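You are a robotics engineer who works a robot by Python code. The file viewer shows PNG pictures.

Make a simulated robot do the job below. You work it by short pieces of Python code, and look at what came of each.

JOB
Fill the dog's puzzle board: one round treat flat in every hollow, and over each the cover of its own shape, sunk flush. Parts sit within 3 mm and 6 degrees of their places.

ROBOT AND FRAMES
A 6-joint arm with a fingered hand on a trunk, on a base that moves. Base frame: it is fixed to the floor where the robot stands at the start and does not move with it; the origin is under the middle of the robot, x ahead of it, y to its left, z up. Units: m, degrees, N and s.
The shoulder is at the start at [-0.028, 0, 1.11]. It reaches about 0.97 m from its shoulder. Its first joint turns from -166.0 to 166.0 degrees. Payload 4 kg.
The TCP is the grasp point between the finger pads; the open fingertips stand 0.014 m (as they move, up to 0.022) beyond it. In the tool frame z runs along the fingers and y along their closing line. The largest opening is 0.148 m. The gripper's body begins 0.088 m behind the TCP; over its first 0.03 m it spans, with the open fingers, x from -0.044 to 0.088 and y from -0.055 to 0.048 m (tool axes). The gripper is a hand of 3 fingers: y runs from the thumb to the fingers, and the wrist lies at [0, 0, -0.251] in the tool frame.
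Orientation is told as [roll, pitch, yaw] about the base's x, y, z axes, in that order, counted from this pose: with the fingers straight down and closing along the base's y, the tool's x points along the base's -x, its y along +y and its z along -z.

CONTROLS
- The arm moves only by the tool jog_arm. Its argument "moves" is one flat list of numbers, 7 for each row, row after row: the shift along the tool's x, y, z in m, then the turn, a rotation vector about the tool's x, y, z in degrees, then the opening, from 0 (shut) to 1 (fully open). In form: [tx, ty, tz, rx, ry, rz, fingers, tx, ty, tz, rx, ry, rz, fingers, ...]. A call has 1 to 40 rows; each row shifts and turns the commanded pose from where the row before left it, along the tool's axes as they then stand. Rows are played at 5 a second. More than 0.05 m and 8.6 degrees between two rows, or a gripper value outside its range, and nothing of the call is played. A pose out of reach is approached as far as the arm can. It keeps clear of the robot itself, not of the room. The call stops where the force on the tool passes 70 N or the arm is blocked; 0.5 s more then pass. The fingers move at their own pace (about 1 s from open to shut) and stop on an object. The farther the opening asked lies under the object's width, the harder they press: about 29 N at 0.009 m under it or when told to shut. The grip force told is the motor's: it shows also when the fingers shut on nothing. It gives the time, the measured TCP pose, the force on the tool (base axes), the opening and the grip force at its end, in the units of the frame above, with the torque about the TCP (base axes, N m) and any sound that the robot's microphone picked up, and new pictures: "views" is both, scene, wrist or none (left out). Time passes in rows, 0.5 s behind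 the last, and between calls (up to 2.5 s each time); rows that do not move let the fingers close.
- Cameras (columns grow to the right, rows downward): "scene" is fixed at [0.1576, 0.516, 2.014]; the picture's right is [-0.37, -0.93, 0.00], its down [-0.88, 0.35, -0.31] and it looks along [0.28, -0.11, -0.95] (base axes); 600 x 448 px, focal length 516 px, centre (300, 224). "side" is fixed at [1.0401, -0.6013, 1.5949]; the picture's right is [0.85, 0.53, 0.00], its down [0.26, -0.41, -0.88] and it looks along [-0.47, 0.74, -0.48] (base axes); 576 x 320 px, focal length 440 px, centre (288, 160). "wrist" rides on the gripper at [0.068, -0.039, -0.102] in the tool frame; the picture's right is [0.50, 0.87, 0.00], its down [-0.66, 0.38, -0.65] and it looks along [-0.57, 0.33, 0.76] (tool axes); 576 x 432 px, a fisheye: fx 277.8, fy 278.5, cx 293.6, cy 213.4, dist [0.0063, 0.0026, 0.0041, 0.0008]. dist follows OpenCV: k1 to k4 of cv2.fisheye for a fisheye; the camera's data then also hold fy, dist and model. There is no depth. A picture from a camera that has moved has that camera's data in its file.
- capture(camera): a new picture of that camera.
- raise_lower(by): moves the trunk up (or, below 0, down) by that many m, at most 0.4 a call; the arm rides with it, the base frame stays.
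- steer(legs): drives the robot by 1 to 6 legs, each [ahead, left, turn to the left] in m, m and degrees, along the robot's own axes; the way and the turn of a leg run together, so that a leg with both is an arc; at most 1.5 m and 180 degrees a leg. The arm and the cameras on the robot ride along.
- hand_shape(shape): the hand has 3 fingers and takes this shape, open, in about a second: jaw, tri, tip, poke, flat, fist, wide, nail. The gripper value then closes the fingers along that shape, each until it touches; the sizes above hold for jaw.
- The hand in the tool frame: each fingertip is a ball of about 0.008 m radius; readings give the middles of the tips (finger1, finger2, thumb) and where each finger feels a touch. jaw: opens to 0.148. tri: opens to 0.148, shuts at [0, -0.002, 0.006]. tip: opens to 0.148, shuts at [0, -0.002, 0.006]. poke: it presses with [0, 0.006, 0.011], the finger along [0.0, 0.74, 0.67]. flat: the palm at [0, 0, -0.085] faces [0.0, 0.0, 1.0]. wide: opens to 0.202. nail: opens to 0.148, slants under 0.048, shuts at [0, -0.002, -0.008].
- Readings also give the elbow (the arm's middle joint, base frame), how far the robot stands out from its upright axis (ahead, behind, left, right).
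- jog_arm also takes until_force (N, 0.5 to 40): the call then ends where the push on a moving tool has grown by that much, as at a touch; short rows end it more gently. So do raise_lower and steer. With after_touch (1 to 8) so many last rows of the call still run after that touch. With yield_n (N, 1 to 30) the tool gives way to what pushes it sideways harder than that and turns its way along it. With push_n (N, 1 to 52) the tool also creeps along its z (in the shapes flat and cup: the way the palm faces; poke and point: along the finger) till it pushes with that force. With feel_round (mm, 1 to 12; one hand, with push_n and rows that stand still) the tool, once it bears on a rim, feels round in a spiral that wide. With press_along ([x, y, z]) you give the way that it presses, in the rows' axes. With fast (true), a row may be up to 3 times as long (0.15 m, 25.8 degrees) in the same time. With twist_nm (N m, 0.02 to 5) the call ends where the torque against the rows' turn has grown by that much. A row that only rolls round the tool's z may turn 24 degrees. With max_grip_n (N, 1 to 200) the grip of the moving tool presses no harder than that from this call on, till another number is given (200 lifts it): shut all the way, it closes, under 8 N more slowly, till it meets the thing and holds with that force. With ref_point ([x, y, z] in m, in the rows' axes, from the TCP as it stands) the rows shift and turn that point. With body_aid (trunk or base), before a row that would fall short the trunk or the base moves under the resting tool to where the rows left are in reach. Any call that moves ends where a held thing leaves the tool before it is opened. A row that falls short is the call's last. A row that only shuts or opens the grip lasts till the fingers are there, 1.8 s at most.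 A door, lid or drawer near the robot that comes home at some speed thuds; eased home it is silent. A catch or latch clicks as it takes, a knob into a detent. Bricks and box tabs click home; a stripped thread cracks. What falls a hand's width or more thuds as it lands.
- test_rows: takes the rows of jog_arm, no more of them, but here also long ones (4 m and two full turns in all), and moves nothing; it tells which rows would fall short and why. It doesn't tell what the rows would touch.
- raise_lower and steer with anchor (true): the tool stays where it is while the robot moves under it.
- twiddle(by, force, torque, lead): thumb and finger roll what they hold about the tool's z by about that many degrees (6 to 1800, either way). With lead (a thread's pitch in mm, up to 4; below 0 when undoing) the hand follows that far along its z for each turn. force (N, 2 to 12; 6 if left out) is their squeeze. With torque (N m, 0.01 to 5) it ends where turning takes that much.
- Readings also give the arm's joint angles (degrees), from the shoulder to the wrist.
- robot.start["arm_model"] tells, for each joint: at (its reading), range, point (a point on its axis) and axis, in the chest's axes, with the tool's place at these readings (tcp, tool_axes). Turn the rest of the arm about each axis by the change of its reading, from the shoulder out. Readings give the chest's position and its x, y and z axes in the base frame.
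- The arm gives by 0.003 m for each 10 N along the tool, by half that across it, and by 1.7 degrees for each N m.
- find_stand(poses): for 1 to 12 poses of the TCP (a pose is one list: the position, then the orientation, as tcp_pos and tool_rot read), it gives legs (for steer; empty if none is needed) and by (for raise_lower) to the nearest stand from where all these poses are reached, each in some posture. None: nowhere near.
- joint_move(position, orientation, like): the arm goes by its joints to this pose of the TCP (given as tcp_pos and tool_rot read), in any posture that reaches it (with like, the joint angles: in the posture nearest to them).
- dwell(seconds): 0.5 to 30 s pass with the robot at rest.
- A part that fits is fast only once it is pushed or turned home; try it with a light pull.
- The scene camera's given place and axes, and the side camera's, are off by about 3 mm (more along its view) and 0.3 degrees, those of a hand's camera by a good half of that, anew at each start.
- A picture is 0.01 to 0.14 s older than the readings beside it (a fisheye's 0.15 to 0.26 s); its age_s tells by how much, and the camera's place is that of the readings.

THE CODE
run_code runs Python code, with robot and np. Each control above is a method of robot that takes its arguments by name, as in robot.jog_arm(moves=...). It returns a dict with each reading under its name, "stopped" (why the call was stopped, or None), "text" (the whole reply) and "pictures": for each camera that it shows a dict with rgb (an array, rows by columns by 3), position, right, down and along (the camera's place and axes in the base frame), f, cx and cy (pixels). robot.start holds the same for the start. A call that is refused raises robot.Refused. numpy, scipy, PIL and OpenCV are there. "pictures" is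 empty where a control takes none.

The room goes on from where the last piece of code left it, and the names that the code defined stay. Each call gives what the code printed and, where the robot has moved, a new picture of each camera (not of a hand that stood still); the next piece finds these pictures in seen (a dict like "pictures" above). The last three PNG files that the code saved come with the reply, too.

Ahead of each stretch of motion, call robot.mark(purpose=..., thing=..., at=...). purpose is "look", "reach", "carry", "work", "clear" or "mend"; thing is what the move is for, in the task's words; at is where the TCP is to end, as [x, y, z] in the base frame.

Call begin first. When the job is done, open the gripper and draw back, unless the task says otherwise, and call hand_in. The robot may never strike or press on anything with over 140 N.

Request:
begin()

```text
The code runs in /workdir/runs/start0.
t: 0.0
tcp_pos: [0.4051, -0.0521, 1.142]
tool_rot: [0.0, 0.0, -0.1]
wrist_force: [0.2, -0.3, -0.5]
wrist_torque: [0.03, 0.01, 0.01]
opening: 0.1477
finger_force: 0.0
shape: jaw
fingertips: [[0.071, 0.0406, 0.0055], [-0.0718, 0.0414, 0.0055], [0.0004, -0.0825, 0.0062]]
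joint angles: [7.6, 0.9, 0.0, 100.4, 1.2, 70.3, -98.0]
elbow: [0.0697, -0.0055, 1.4722]
trunk travel left (down, up): [-0.261, 0.056]
robot x, y, heading: [0.0015, -0.0014, 0.1]
stands out: [0.487, 0.287, 0.37, 0.26]
chest position: [-0.0584, -0.0012, 1.1139]
chest axes: [[0.9893, 0.0, -0.146], [0.0, 1.0, 0.0], [0.146, 0.0, 0.9893]]
at 0 s; pictures: scene, wrist, side
```

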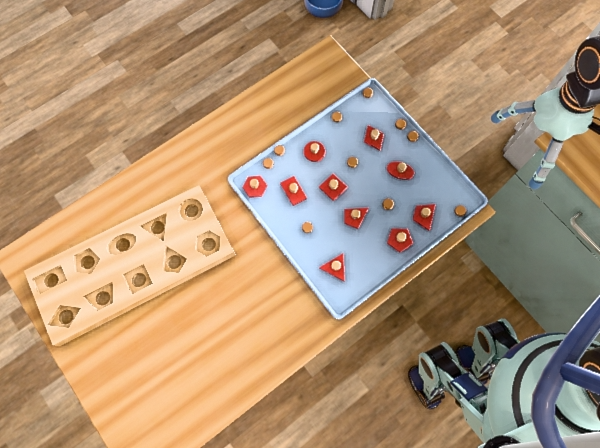

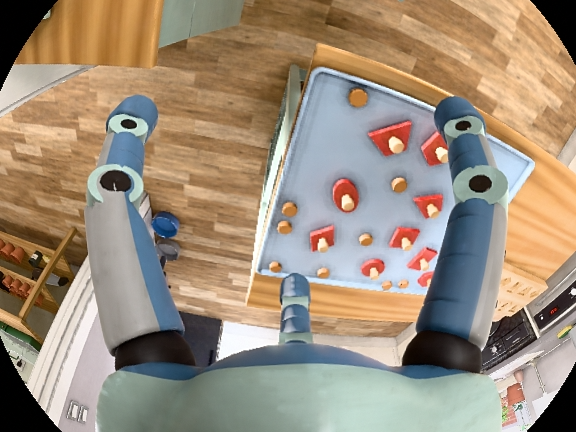

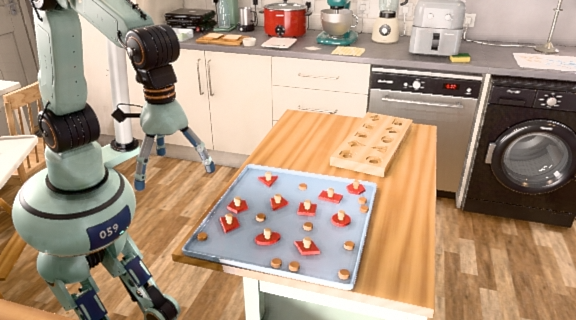

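```python
import cv2, json
from PIL import Image
S=robot.start
print(S.keys())
for k,p in S['pictures'].items():
    print(k,{a:(b if a!='rgb' else b.shape) for a,b in p.items()})
print(S['arm_model'])
print(S['text'])
def crop(img,x0,y0,x1,y1,s,name=None,interp=cv2.INTER_CUBIC):
    c=cv2.resize(img[y0:y1,x0:x1],None,fx=s,fy=s,interpolation=interp)
    if name: Image.fromarray(c).save(name)
    return c
sc=S['pictures']['scene']['rgb']
crop(sc,15,175,245,355,5,'a.png')
crop(sc,220,70,500,330,4,'b.png')
crop(S['pictures']['side']['rgb'],165,100,445,300,4,'c.png');
```

```text
dict_keys(['stopped', 'text', 't', 'tcp_pos', 'tool_rot', 'wrist_force', 'wrist_torque', 'opening', 'finger_force', 'shape', 'fingertips', 'joint angles', 'elbow', 'trunk travel left (down, up)', 'robot x, y, heading', 'stands out', 'chest position', 'chest axes', 'pictures', 'arm_model'])
scene {'position': array([0.1576, 0.516 , 2.014 ]), 'right': array([-0.3698, -0.9291,  0.    ]), 'down': array([-0.8847,  0.3521, -0.3056]), 'along': array([ 0.284 , -0.113 , -0.9522]), 'f': 515.7, 'cx': 300.0, 'cy': 224.0, 'age_s': 0.04, 'rgb': (448, 600, 3)}
wrist {'position': array([ 0.3372, -0.0905,  1.2439]), 'right': array([-5.017e-01,  8.650e-01,  4.000e-04]), 'down': array([0.6538, 0.3789, 0.655 ]), 'along': array([ 0.5664,  0.3289, -0.7557]), 'f': 277.8, 'cx': 293.6, 'cy': 213.4, 'fy': 278.5, 'dist': array([0.0063, 0.0026, 0.0041, 0.0008]), 'model': 'fisheye', 'age_s': 0.199, 'rgb': (432, 576, 3)}
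side {'position': array([ 1.0401, -0.6013,  1.5949]), 'right': array([0.8469, 0.5317, 0.    ]), 'down': array([ 0.2556, -0.4071, -0.8769]), 'along': array([-0.4662,  0.7427, -0.4807]), 'f': 439.6, 'cx': 288.0, 'cy': 160.0, 'age_s': 0.035, 'rgb': (320, 576, 3)}
{'at': [7.63, 0.91, 0.0, 100.44, 1.18, 70.3, -97.95], 'range': [[-164.0, 164.0], [-84.0, 118.0], [0.0, 0.0], [2.0, 147.0], [-164.0, 164.0], [-115.0, 115.0], [-172.0, 172.0]], 'point': [[0.03, 0.0, -0.1675], [0.03, 0.0, 0.0], [0.0318, -0.0002, 0.1123], [0.0736, -0.0058, 0.3737], [0.1885, -0.0212, 0.3892], [0.4169, -0.0518, 0.343], [0.4271, -0.0518, 0.2737]], 'axis': [[0.0, 0.0, -1.0], [0.1328, 0.9911, 0.0], [0.0, 0.0, 0.0], [0.1328, 0.9911, 0.0], [0.9717, -0.1302, -0.1969], [0.1368, 0.9904, 0.0203], [0.1464, 0.0, -0.9892]], 'slides': [False, False, False, False, False, False, False], 'tcp': [0.4536, -0.0518, 0.095], 'tool_axes': [[-0.9892, 0.0, -0.1464], [-0.0001, 1.0, 0.0], [0.1464, 0.0, -0.9892]]}
t: 0.0
tcp_pos: [0.4051, -0.0521, 1.142]
tool_rot: [0.0, 0.0, -0.1]
wrist_force: [0.2, -0.3, -0.5]
wrist_torque: [0.03, 0.01, 0.01]
opening: 0.1477
finger_force: 0.0
shape: jaw
fingertips: [[0.071, 0.0406, 0.0055], [-0.0718, 0.0414, 0.0055], [0.0004, -0.0825, 0.0062]]
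joint angles: [7.6, 0.9, 0.0, 100.4, 1.2, 70.3, -98.0]
elbow: [0.0697, -0.0055, 1.4722]
trunk travel left (down, up): [-0.261, 0.056]
robot x, y, heading: [0.0015, -0.0014, 0.1]
stands out: [0.487, 0.287, 0.37, 0.26]
chest position: [-0.0584, -0.0012, 1.1139]
chest axes: [[0.9893, 0.0, -0.146], [0.0, 1.0, 0.0], [0.146, 0.0, 0.9893]]
at 0 s; pictures: a.png, b.png, c.png
```

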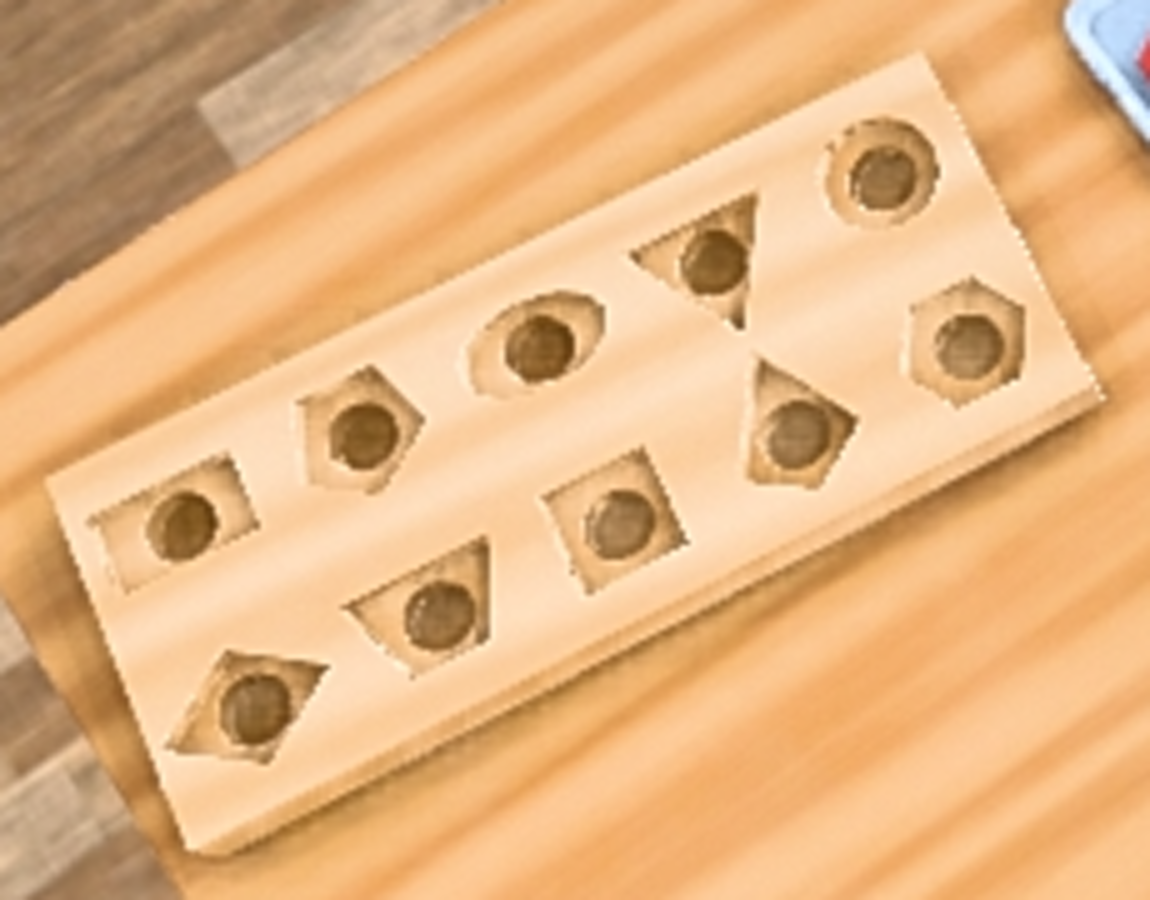

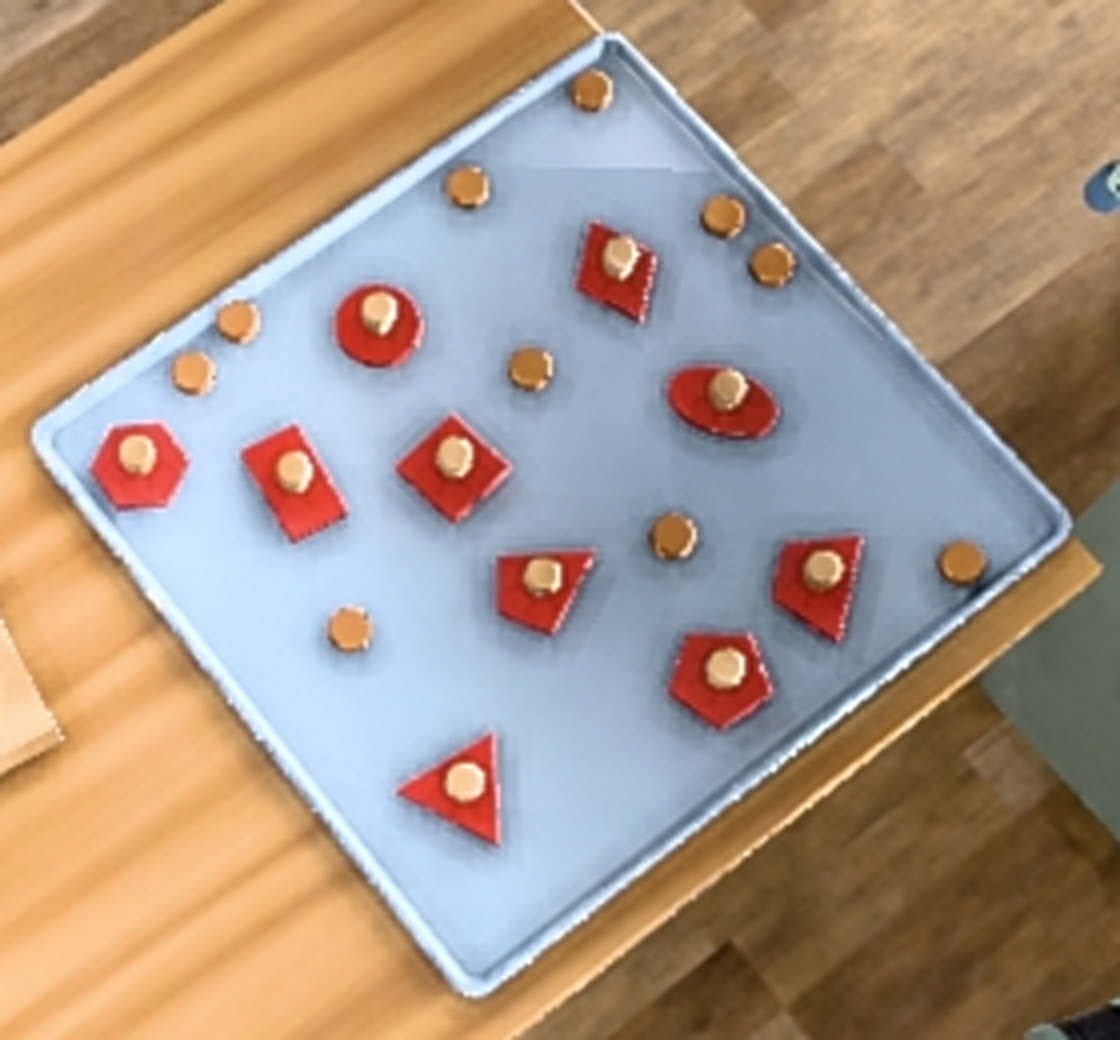

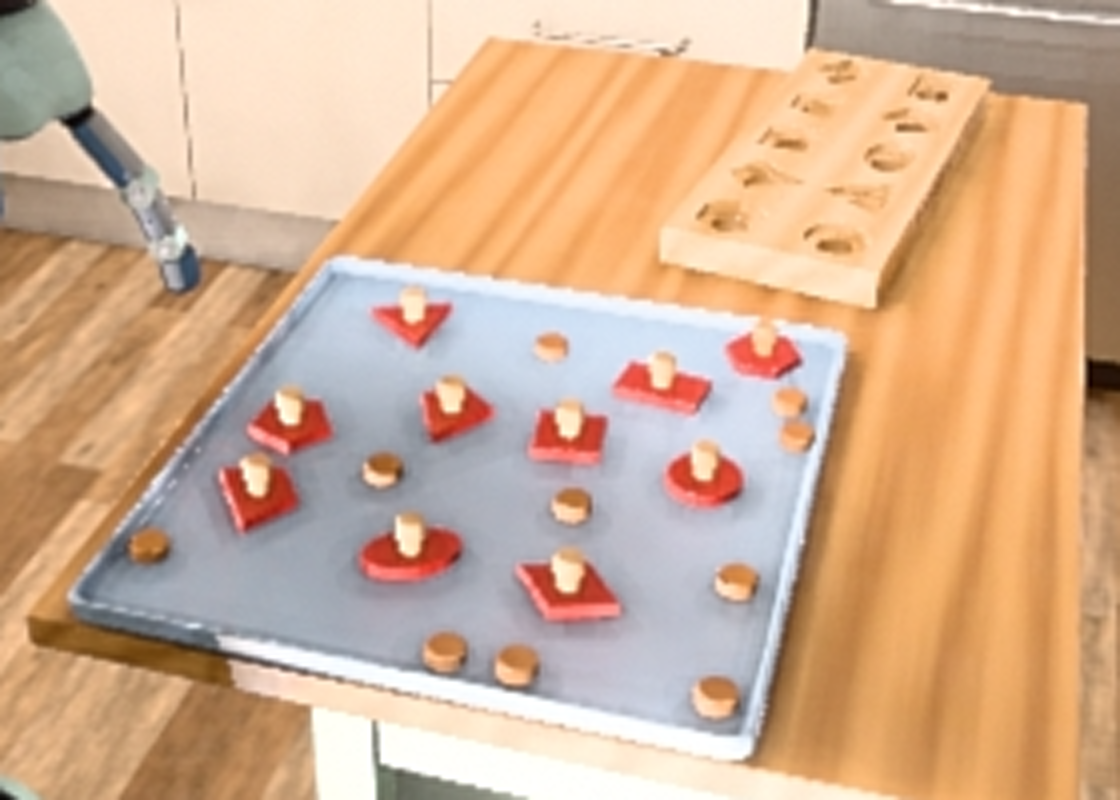

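```python
from scipy.spatial.transform import Rotation as Rot
from scipy.optimize import least_squares
np.set_printoptions(precision=4,suppress=True,linewidth=160)
def camR(c):
    M=np.array([c['right'],c['down'],c['along']],float)
    u,s,vt=np.linalg.svd(M); return u@vt
def proj(c,P):
    P=np.asarray(P,float); q=(P-np.asarray(c['position']))@camR(c).T
    if c.get('model')=='fisheye':
        r=np.hypot(q[...,0],q[...,1]); th=np.arctan2(r,q[...,2]); k=c['dist']
        td=th*(1+k[0]*th**2+k[1]*th**4+k[2]*th**6+k[3]*th**8)
        s=td/np.maximum(r,1e-12)
        return np.stack([c['cx']+c['f']*s*q[...,0],c['cy']+c['fy']*s*q[...,1]],-1)
    return np.stack([c['cx']+c['f']*q[...,0]/q[...,2],c['cy']+c['f']*q[...,1]/q[...,2]],-1)
def ray(c,uv):
    uv=np.asarray(uv,float)
    if c.get('model')=='fisheye':
        x=(uv[...,0]-c['cx'])/c['f']; y=(uv[...,1]-c['cy'])/c['fy']; td=np.hypot(x,y); th=td.copy(); k=c['dist']
        for _ in range(12): th=td/(1+k[0]*th**2+k[1]*th**4+k[2]*th**6+k[3]*th**8)
        s=np.sin(th)/np.maximum(td,1e-12); q=np.stack([x*s,y*s,np.cos(th)],-1)
    else:
        q=np.stack([(uv[...,0]-c['cx'])/c['f'],(uv[...,1]-c['cy'])/c['f'],np.ones(uv.shape[:-1])],-1)
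        q/=np.linalg.norm(q,axis=-1,keepdims=True)
    return q@camR(c)
def onz(c,uv,z):
    d=ray(c,uv); p=np.asarray(c['position'],float); t=(z-p[2])/d[...,2]; return p+d*t[...,None]
def tri(obs):
    A=np.zeros((3,3)); b=np.zeros(3)
    for c,uv in obs:
        d=ray(c,uv); M=np.eye(3)-np.outer(d,d); A+=M; b+=M@np.asarray(c['position'])
    P=np.linalg.solve(A,b); return P,[np.round(proj(c,P)-np.asarray(uv),1) for c,uv in obs]
SC=S['pictures']['scene']; SD=S['pictures']['side']; W0=S['pictures']['wrist']
b=lambda x,y:(220+x/4,70+y/4); c_=lambda x,y:(165+x/4,100+y/4); a_=lambda x,y:(15+x/5,175+y/5)
pairs={'t_corner':(b(591,90),c_(715,690)),'t2':(b(467,186),c_(736,576)),'t3':(b(723,215),c_(516,658)),'t4':(b(772,263),c_(445,646)),
't5':(b(530,367),c_(571,500)),'t6':(b(673,535),c_(382,464)),'t7':(b(961,562),c_(148,541)),'t8':(b(348,628),c_(551,342)),'t9':(b(237,320),c_(796,430)),'t10':(b(192,372),c_(790,398)),
'k_tri':(b(464,781),c_(414,291)),'k_pent':(b(725,665),c_(290,394)),'k_trap':(b(823,567),c_(256,461)),'k_oval':(b(728,386),c_(409,520)),'k_dia':(b(620,254),c_(567,555)),'k_hex':(b(136,452),c_(764,327)),
'board1':(a_(921,52),c_(879,272)),'board2':(a_(1106,397),c_(661,230)),'board3':(a_(45,480),c_(989,78)),'board4':(a_(190,850),c_(812,48)),'tab':(b(1102,568),c_(30,617)),
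'trayc':(b(472,990),c_(335,260))}
for k,(u,v) in pairs.items(): print(k,*tri([(SC,u),(SD,v)]))
crop(W0['rgb'],240,40,560,330,4,'a.png');
```

```text
t_corner [0.7483 0.1    0.8942] [array([-0.1, -0.1]), array([-0.1,  0. ])]
t2 [0.7154 0.1976 0.8935] [array([-0.1, -0.1]), array([-0.1,  0. ])]
t3 [0.6393 0.0615 0.8949] [array([-0.3, -0.2]), array([-0.4,  0.1])]
t4 [0.599  0.048  0.8951] [array([-0.4, -0.2]), array([-0.4,  0. ])]
t5 [0.5907 0.2102 0.8932] [array([-0.3, -0.2]), array([-0.3,  0.1])]
t6 [0.463  0.1762 0.8937] [array([-0.5, -0.3]), array([-0.5,  0. ])]
t7 [0.3863 0.0296 0.8947] [array([-0.5, -0.2]), array([-0.5, -0. ])]
t8 [0.4804 0.3714 0.8926] [array([-0.4, -0.3]), array([-0.4,  0.1])]
t9 [0.6836 0.3609 0.8939] [array([-0.3, -0.3]), array([-0.3,  0.1])]
t10 [0.6628 0.3978 0.8921] [array([-0.4, -0.3]), array([-0.4,  0.1])]
k_tri [0.3705 0.3487 0.9139] [array([-0.9, -0.5]), array([-0.8,  0.1])]
k_pent [0.3772 0.1876 0.9132] [array([-0.6, -0.3]), array([-0.6,  0. ])]
k_trap [0.4084 0.112  0.9146] [array([-0.5, -0.2]), array([-0.5,  0. ])]
k_oval [0.5289 0.1141 0.9145] [array([-0.3, -0.2]), array([-0.3,  0. ])]
k_dia [0.6297 0.137  0.9145] [array([-0.2, -0.1]), array([-0.2,  0. ])]
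k_hex [0.6188 0.4474 0.9113] [array([-0.3, -0.3]), array([-0.3,  0.1])]
board1 [0.6606 0.5672 0.9124] [array([-0.8, -0.7]), array([-0.7,  0.2])]
board2 [0.4787 0.5446 0.9073] [array([-1.8, -1.4]), array([-1.5,  0.3])]
board3 [0.6111 0.9858 0.9114] [array([-0.8, -0.6]), array([-0.5,  0.2])]
board4 [0.434  0.9651 0.9106] [array([-1.4, -1. ]), array([-0.9,  0.3])]
tab [ 0.3575 -0.0504  0.8783] [array([-1.5, -0.5]), array([-1.5, -0.1])]
trayc [0.2665 0.3864 0.8922] [array([-0.9, -0.5]), array([-0.7,  0. ])]
at 0 s; pictures: a.png
```

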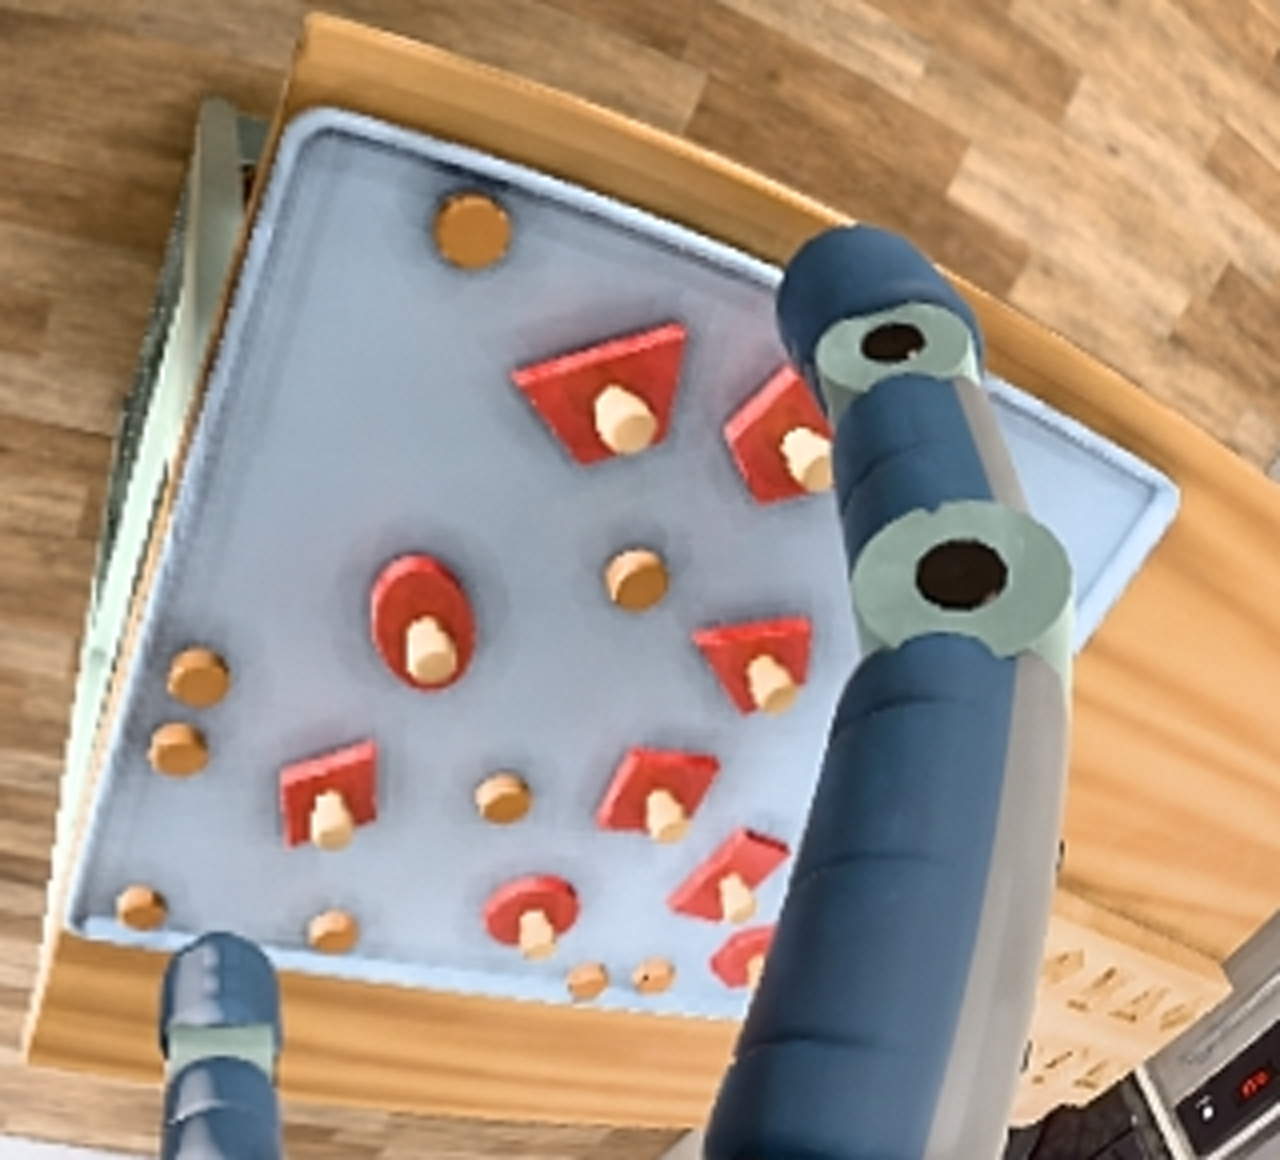

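```python
def ortho(c,x0,x1,y0,y1,z,res=0.0005,grid=None,interp=cv2.INTER_CUBIC):
    # picture: up=+x, left=+y
    xs=np.arange(x1,x0,-res); ys=np.arange(y1,y0,-res)
    X,Y=np.meshgrid(xs,ys,indexing='ij'); P=np.stack([X,Y,np.full_like(X,z)],-1)
    uv=proj(c,P).astype(np.float32)
    im=cv2.remap(c['rgb'],uv[...,0]-OFF(c),uv[...,1]-OFF(c),interp)
    if grid:
        im=im.copy()
        for x in np.arange(np.ceil(x0/grid)*grid,x1,grid):
            r=int(round((x1-x)/res)); cv2.line(im,(0,r),(12,r),(0,0,0),1); cv2.putText(im,'%.2f'%x,(14,r+4),0,0.4,(0,0,0),1)
        for y in np.arange(np.ceil(y0/grid)*grid,y1,grid):
            q=int(round((y1-y)/res)); cv2.line(im,(q,0),(q,12),(0,0,0),1); cv2.putText(im,'%.2f'%y,(q-14,24),0,0.4,(0,0,0),1)
    return im
OFF=lambda c:0.5
def save(im,n): Image.fromarray(im).save(n)
save(ortho(SC,0.15,0.95,-0.15,1.15,0.885,0.001,0.1),'a.png')
save(ortho(SC,0.40,0.70,0.52,1.02,0.911,0.0004,0.05),'b.png')
save(ortho(SC,0.25,0.80,-0.05,0.5,0.891,0.0005,0.05),'c.png')
for z in (0.9,):
    print(robot.find_stand(poses=[[0.75,0.1,0.89,0,0,0],[0.39,0.03,0.89,0,0,0],[0.62,0.45,0.89,0,0,0],[0.57,0.94,0.9,0,0,0],[0.47,0.93,0.9,0,0,0],[0.37,0.35,0.9,0,0,0]]))
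```

```text
{'stopped': None, 'text': 'legs: None\nby: None', 'legs': None, 'by': None, 'pictures': {}}
at 0 s; pictures: scene, wrist, side, a.png, b.png, c.png
```

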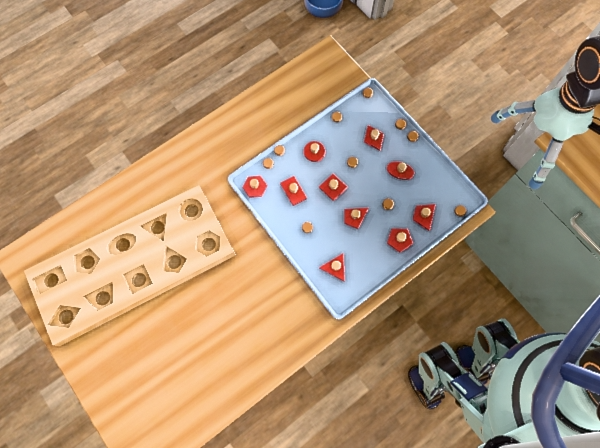

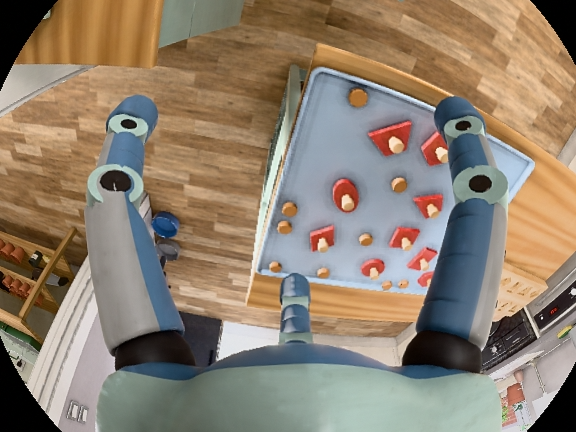

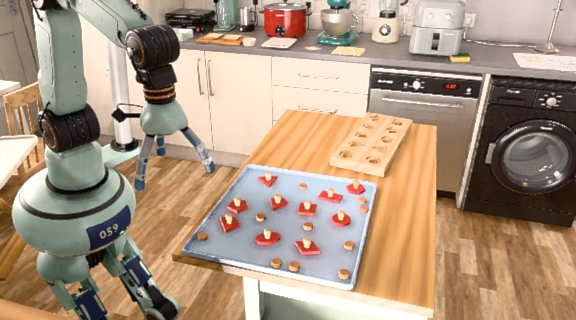

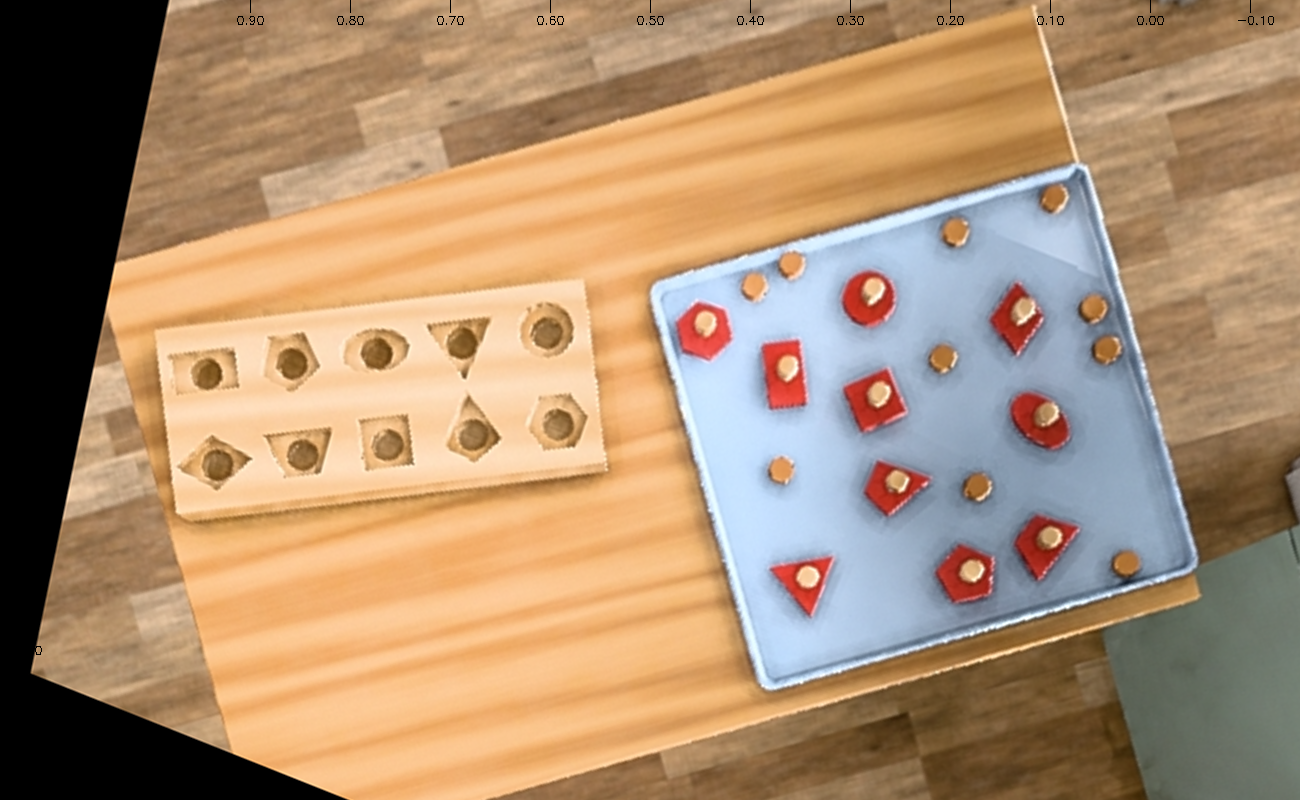

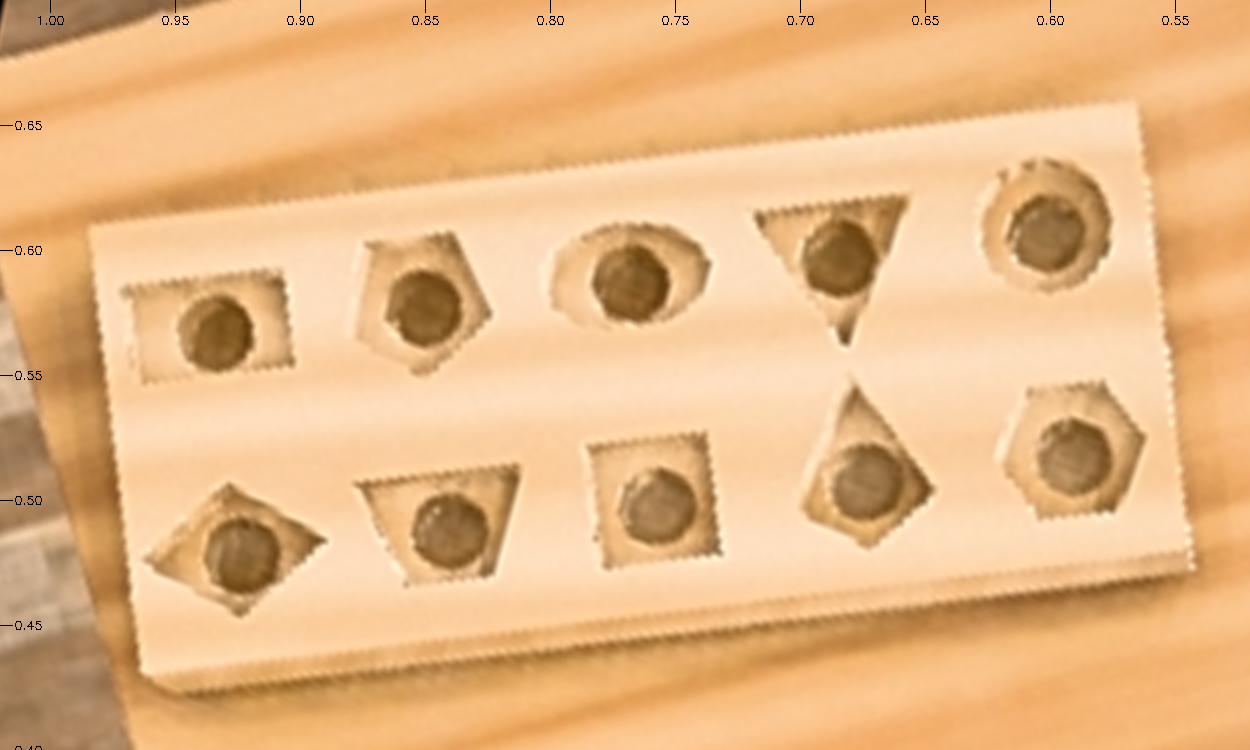

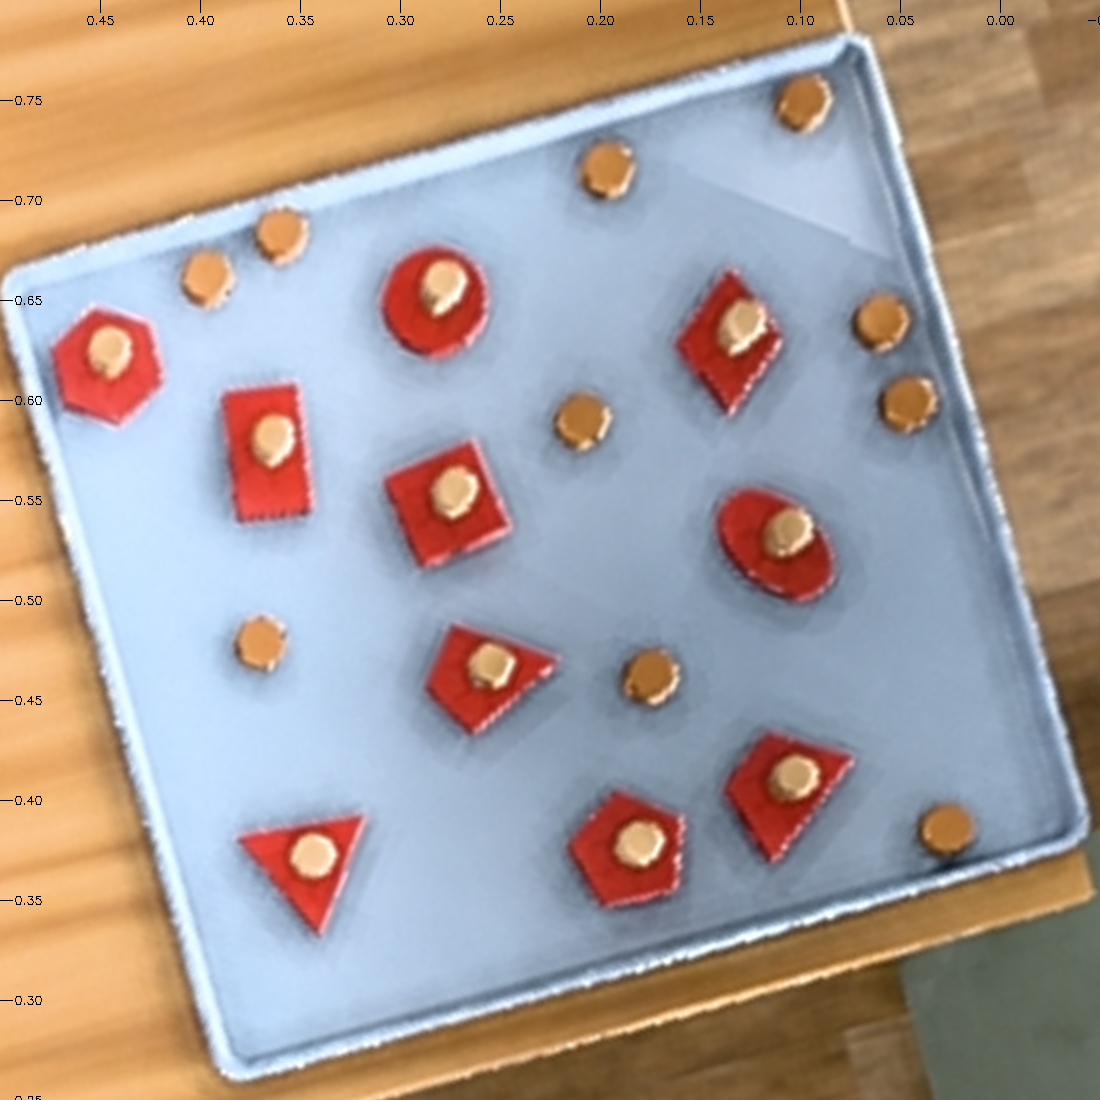

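```python
def fs(ps):
    r=robot.find_stand(poses=ps); return r['text'].replace('\n',' | ')
for p in ([0.75,0.1,0.89,0,0,0],[0.70,0.1,0.89,0,0,0],[0.65,0.1,0.89,0,0,0],[0.8,0.0,0.89,0,0,0],[0.9,0.0,0.89,0,0,0],[0.57,0.94,0.92,0,0,0],[0.57,0.94,0.92,0,0,60]):
    print(p,fs([p]))
print(fs([[0.75,0.1,0.89,0,0,0],[0.57,0.94,0.92,0,0,60]]))
print(fs([[0.75,0.1,0.89,0,0,0],[0.6,0.6,0.92,0,0,30]]))
print(fs([[0.63,0.13,0.89,0,0,0],[0.57,0.94,0.92,0,0,60]]))
for d in (0.28,0.30,0.33,0.36,0.40,0.45):
    print(d,robot.test_rows(moves=[-d,0.05,0.25,0,0,0,1])['text'])
crop(SC['rgb'],380,20,600,448,2.5,'a.png'); crop(SD['rgb'],0,0,260,320,3.5,'b.png');
```

```text
[0.75, 0.1, 0.89, 0, 0, 0] legs: [[0.225, 0.0, 0.0]] | by: 0.0
[0.7, 0.1, 0.89, 0, 0, 0] legs: [[0.15, 0.075, 0.0]] | by: 0.0
[0.65, 0.1, 0.89, 0, 0, 0] legs: [[0.15, 0.0, 0.0]] | by: 0.0
[0.8, 0.0, 0.89, 0, 0, 0] legs: [[0.225, 0.0, 0.0]] | by: 0.0
[0.9, 0.0, 0.89, 0, 0, 0] legs: [[0.825, -0.225, 0.0]] | by: -0.1
[0.57, 0.94, 0.92, 0, 0, 0] legs: [[0.075, 0.6, 0.0]] | by: 0.0
[0.57, 0.94, 0.92, 0, 0, 60] legs: [[0.075, 0.6, 0.0]] | by: 0.0
legs: [[1.125, 0.6, 0.0]] | by: 0.0
legs: [[0.225, 0.075, 0.0]] | by: 0.0
legs: [[1.125, 0.6, 0.0]] | by: 0.0
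0.28 every row is in reach
fingertips at the last pose, as now bent (base frame): [[0.614, 0.039, 0.886], [0.756, 0.039, 0.886], [0.685, -0.084, 0.886]]
0.3 would fall short: row 1 (row 1: the arm is stretched; short by 0.012 m and 0.0 degrees; the last pose is in reach with the trunk moved by 0.05 m; with body_aid the robot looks for a place from which the rows are in reach)
fingertips at the last pose, as now bent (base frame): [[0.634, 0.039, 0.886], [0.776, 0.039, 0.886], [0.705, -0.084, 0.886]]
0.33 would fall short: row 1 (row 1: the arm is stretched; short by 0.051 m and 0.0 degrees; no clear posture reaches the last pose from here; it does with the base 0.1 m ahead and 0.0 to the left; it does with the tool turned by [0.0, -30.0, 0.0] degrees about the base axes; with body_aid the robot looks for a place from which the rows are in reach)
fingertips at the last pose, as now bent (base frame): [[0.664, 0.039, 0.886], [0.806, 0.039, 0.886], [0.735, -0.084, 0.886]]
0.36 would fall short: row 1 (row 1: the arm is stretched; short by 0.09 m and 0.0 degrees; no clear posture reaches the last pose from here; it does with the base 0.2 m ahead and 0.0 to the left; it does with the tool turned by [0.0, -30.0, 0.0] degrees about the base axes; with body_aid the robot looks for a place from which the rows are in reach)
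fingertips at the last pose, as now bent (base frame): [[0.694, 0.039, 0.886], [0.836, 0.039, 0.886], [0.765, -0.084, 0.886]]
0.4 would fall short: row 1 (row 1: the arm is stretched; short by 0.137 m and 0.0 degrees; no clear posture reaches the last pose from here; it does with the base 0.2 m ahead and 0.0 to the left; with body_aid the robot looks for a place from which the rows are in reach)
fingertips at the last pose, as now bent (base frame): [[0.734, 0.039, 0.886], [0.876, 0.039, 0.886], [0.805, -0.084, 0.886]]
0.45 would fall short: row 1 (row 1: the arm is stretched; short by 0.195 m and 0.0 degrees; no clear posture reaches the last pose from here; it does with the base 0.3 m ahead and 0.0 to the left; with body_aid the robot looks for a place from which the rows are in reach)
fingertips at the last pose, as now bent (base frame): [[0.784, 0.039, 0.886], [0.926, 0.039, 0.886], [0.855, -0.084, 0.886]]
at 0 s; pictures: scene, wrist, side, a.png, b.png
```

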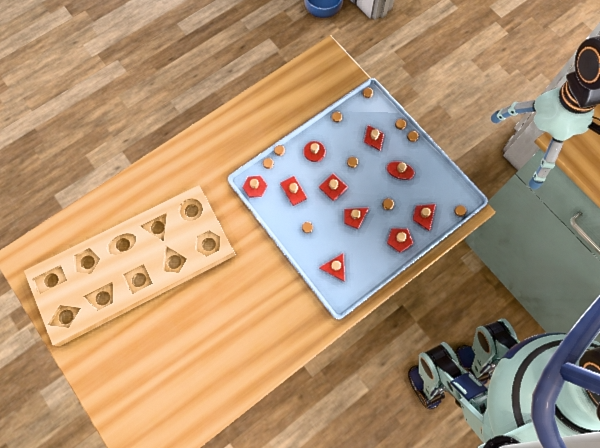

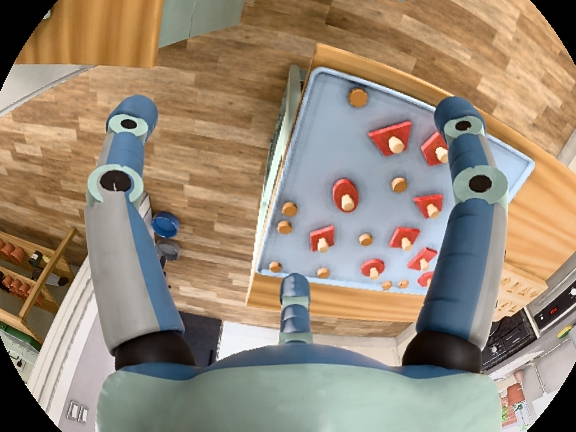

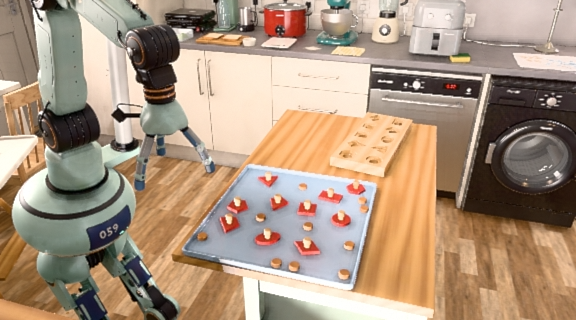

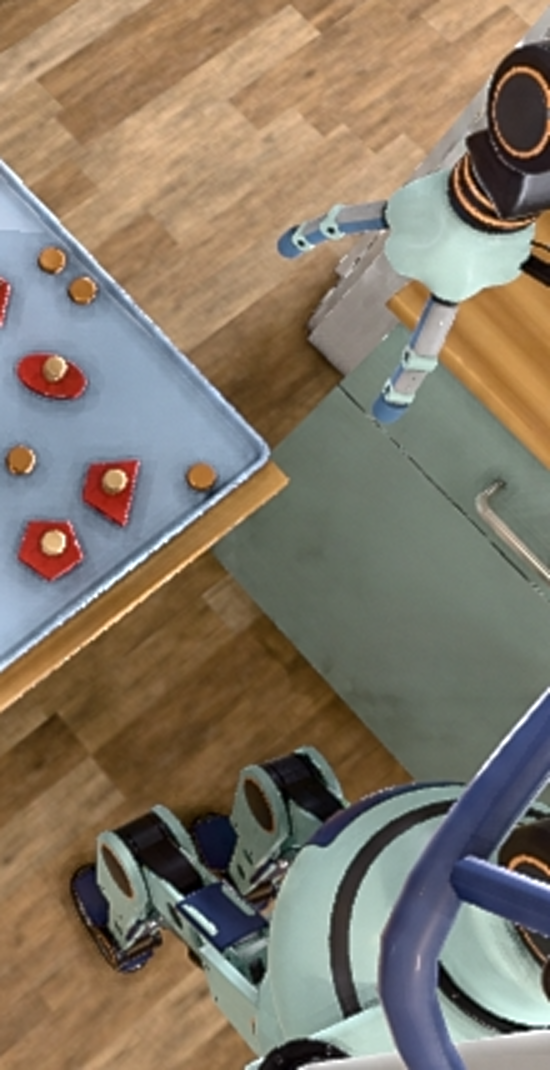

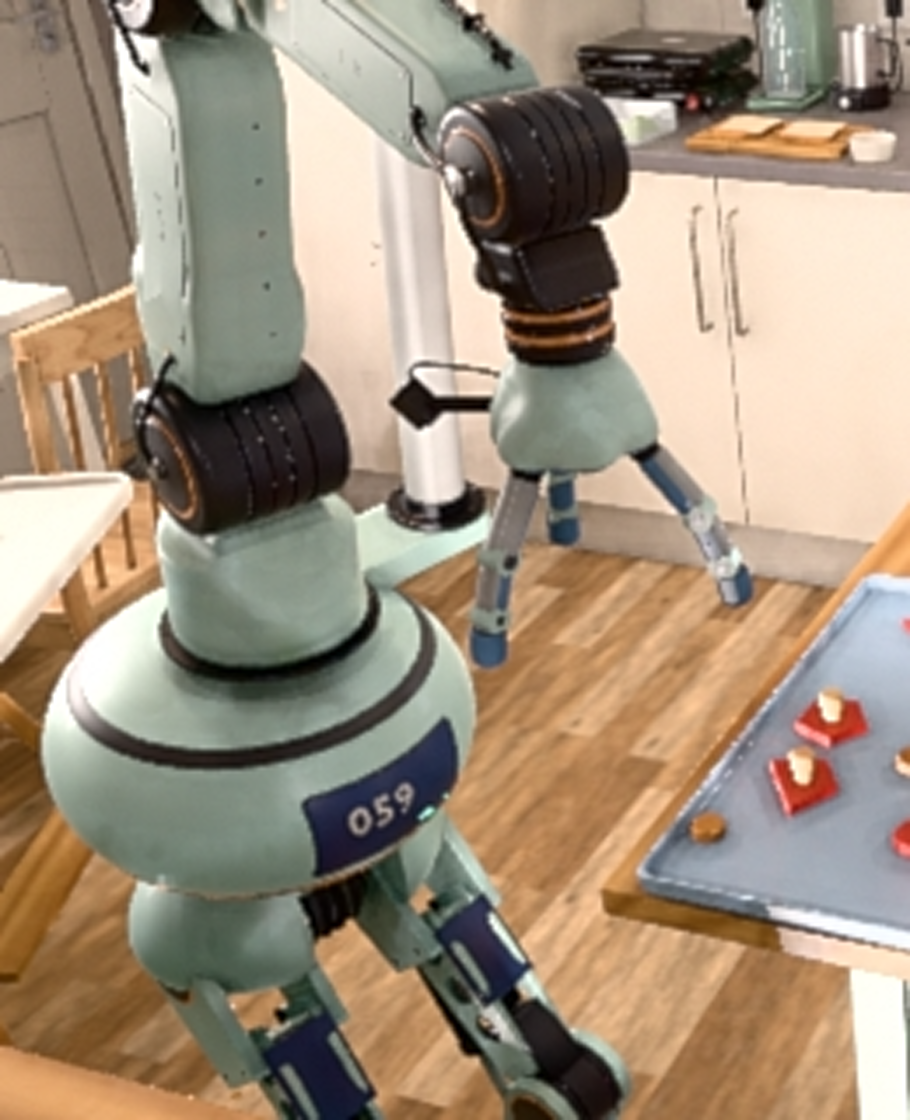

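```python
# table frame
e0=onz(SC,(495.5,212),0.88); e1=onz(SC,(162,448),0.88); e2=onz(SC,(331,35.5),0.88); e3=onz(SC,(0,249),0.88); e4=onz(SC,(107,448),0.88)
print(e0,e1,e2,e3,e4)
tt=(e1-e0)[:2]; tt/=np.linalg.norm(tt); nn=np.array([tt[1],-tt[0]]); print(nn,np.degrees(np.arctan2(nn[1],nn[0])))
def uv_(p): p=np.asarray(p)[...,:2]; return np.stack([(p-e0[:2])@nn,p@tt],-1)
print(uv_(e0),uv_(e2),uv_(e3))
def onplane(c,uv,n,dd):
    d=ray(c,uv); p=np.asarray(c['position']); t=(dd-p@n)/(d@n); return p+t*d
t3=np.r_[tt,0]
for inset in (0.0,0.03,0.06,0.1):
    for px in ((243,280),(248,318),(259,285),(261,318)):
        P=onplane(SD,px,t3,e0[:2]@tt+inset); print(inset,px,uv_(P),P[2])
crop(SD['rgb'],150,230,450,320,4,'a.png'); crop(W0['rgb'],200,0,380,330,4,'b.png')
# knees, label
sa=lambda x,y:(380+x/2.5,20+y/2.5); sb=lambda x,y:(x/3.5,y/3.5)
print('knee R',tri([(SC,sa(300,770)),(SD,sb(430,1110))]))
print('knee L',tri([(SC,sa(160,830)),(SD,sb(590,1070))]))
print('label',tri([(SC,sa(375,800)),(SD,sb(380,765))]))
# ring silhouettes
im=crop(SD['rgb'],0,0,260,320,3.5); im2=crop(SC['rgb'],380,200,600,448,4)
ch=np.array(S['chest position']); A=np.array(S['chest axes'])
for (dz,rx,ry) in ((-0.28,0.18,0.18),):
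    a=np.linspace(0,2*np.pi,60); P=ch+dz*A[2]+rx*np.cos(a)[:,None]*A[0]+ry*np.sin(a)[:,None]*A[1]
    for q in proj(SD,P)*3.5: cv2.circle(im,(int(q[0]),int(q[1])),2,(255,0,0),-1)
    for q in (proj(SC,P)-[380,200])*4: cv2.circle(im2,(int(q[0]),int(q[1])),2,(255,0,0),-1)
save(np.hstack([im[:992],im2]),'c.png')
```

```text
[ 0.3548 -0.0521  0.88  ] [0.1562 0.8176 0.88  ] [0.9471 0.1145 0.88  ] [0.6926 1.0374 0.88  ] [0.1974 0.9212 0.88  ]
[0.9749 0.2227] 12.86515034152405
[ 0.     -0.1298] [ 0.6145 -0.0992] [0.5719 0.8571]
0.0 (243, 280) [ 0.1942 -0.1298] 0.8557013373921399
0.0 (248, 318) [ 0.201  -0.1298] 0.732222612149262
0.0 (259, 285) [ 0.2345 -0.1298] 0.8530357658219897
0.0 (261, 318) [ 0.236  -0.1298] 0.7452768578055795
0.03 (243, 280) [ 0.1788 -0.0998] 0.8234698777453687
0.03 (248, 318) [ 0.186  -0.0998] 0.6946070795174835
0.03 (259, 285) [ 0.2209 -0.0998] 0.820688078607658
0.03 (261, 318) [ 0.2225 -0.0998] 0.7082305326323293
0.06 (243, 280) [ 0.1635 -0.0698] 0.7912384180985976
0.06 (248, 318) [ 0.1709 -0.0698] 0.6569915468857052
0.06 (259, 285) [ 0.2073 -0.0698] 0.7883403913933266
0.06 (261, 318) [ 0.209  -0.0698] 0.6711842074590794
0.1 (243, 280) [ 0.1431 -0.0298] 0.7482631385695694
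0.1 (248, 318) [ 0.1509 -0.0298] 0.606837503376667
0.1 (259, 285) [ 0.1892 -0.0298] 0.7452101417742176
0.1 (261, 318) [ 0.191  -0.0298] 0.6217891072280791
knee R (array([ 0.1053, -0.07  ,  0.5286]), [array([-1.6, -0.6]), array([-1.6, -0.1])])
knee L (array([0.1083, 0.0879, 0.4355]), [array([-4.5, -2.1]), array([-4.2, -0.1])])
label (array([ 0.0623, -0.0035,  0.8396]), [array([2.3, 0.8]), array([1.8, 0.3])])
at 0 s; pictures: a.png, b.png, c.png
```

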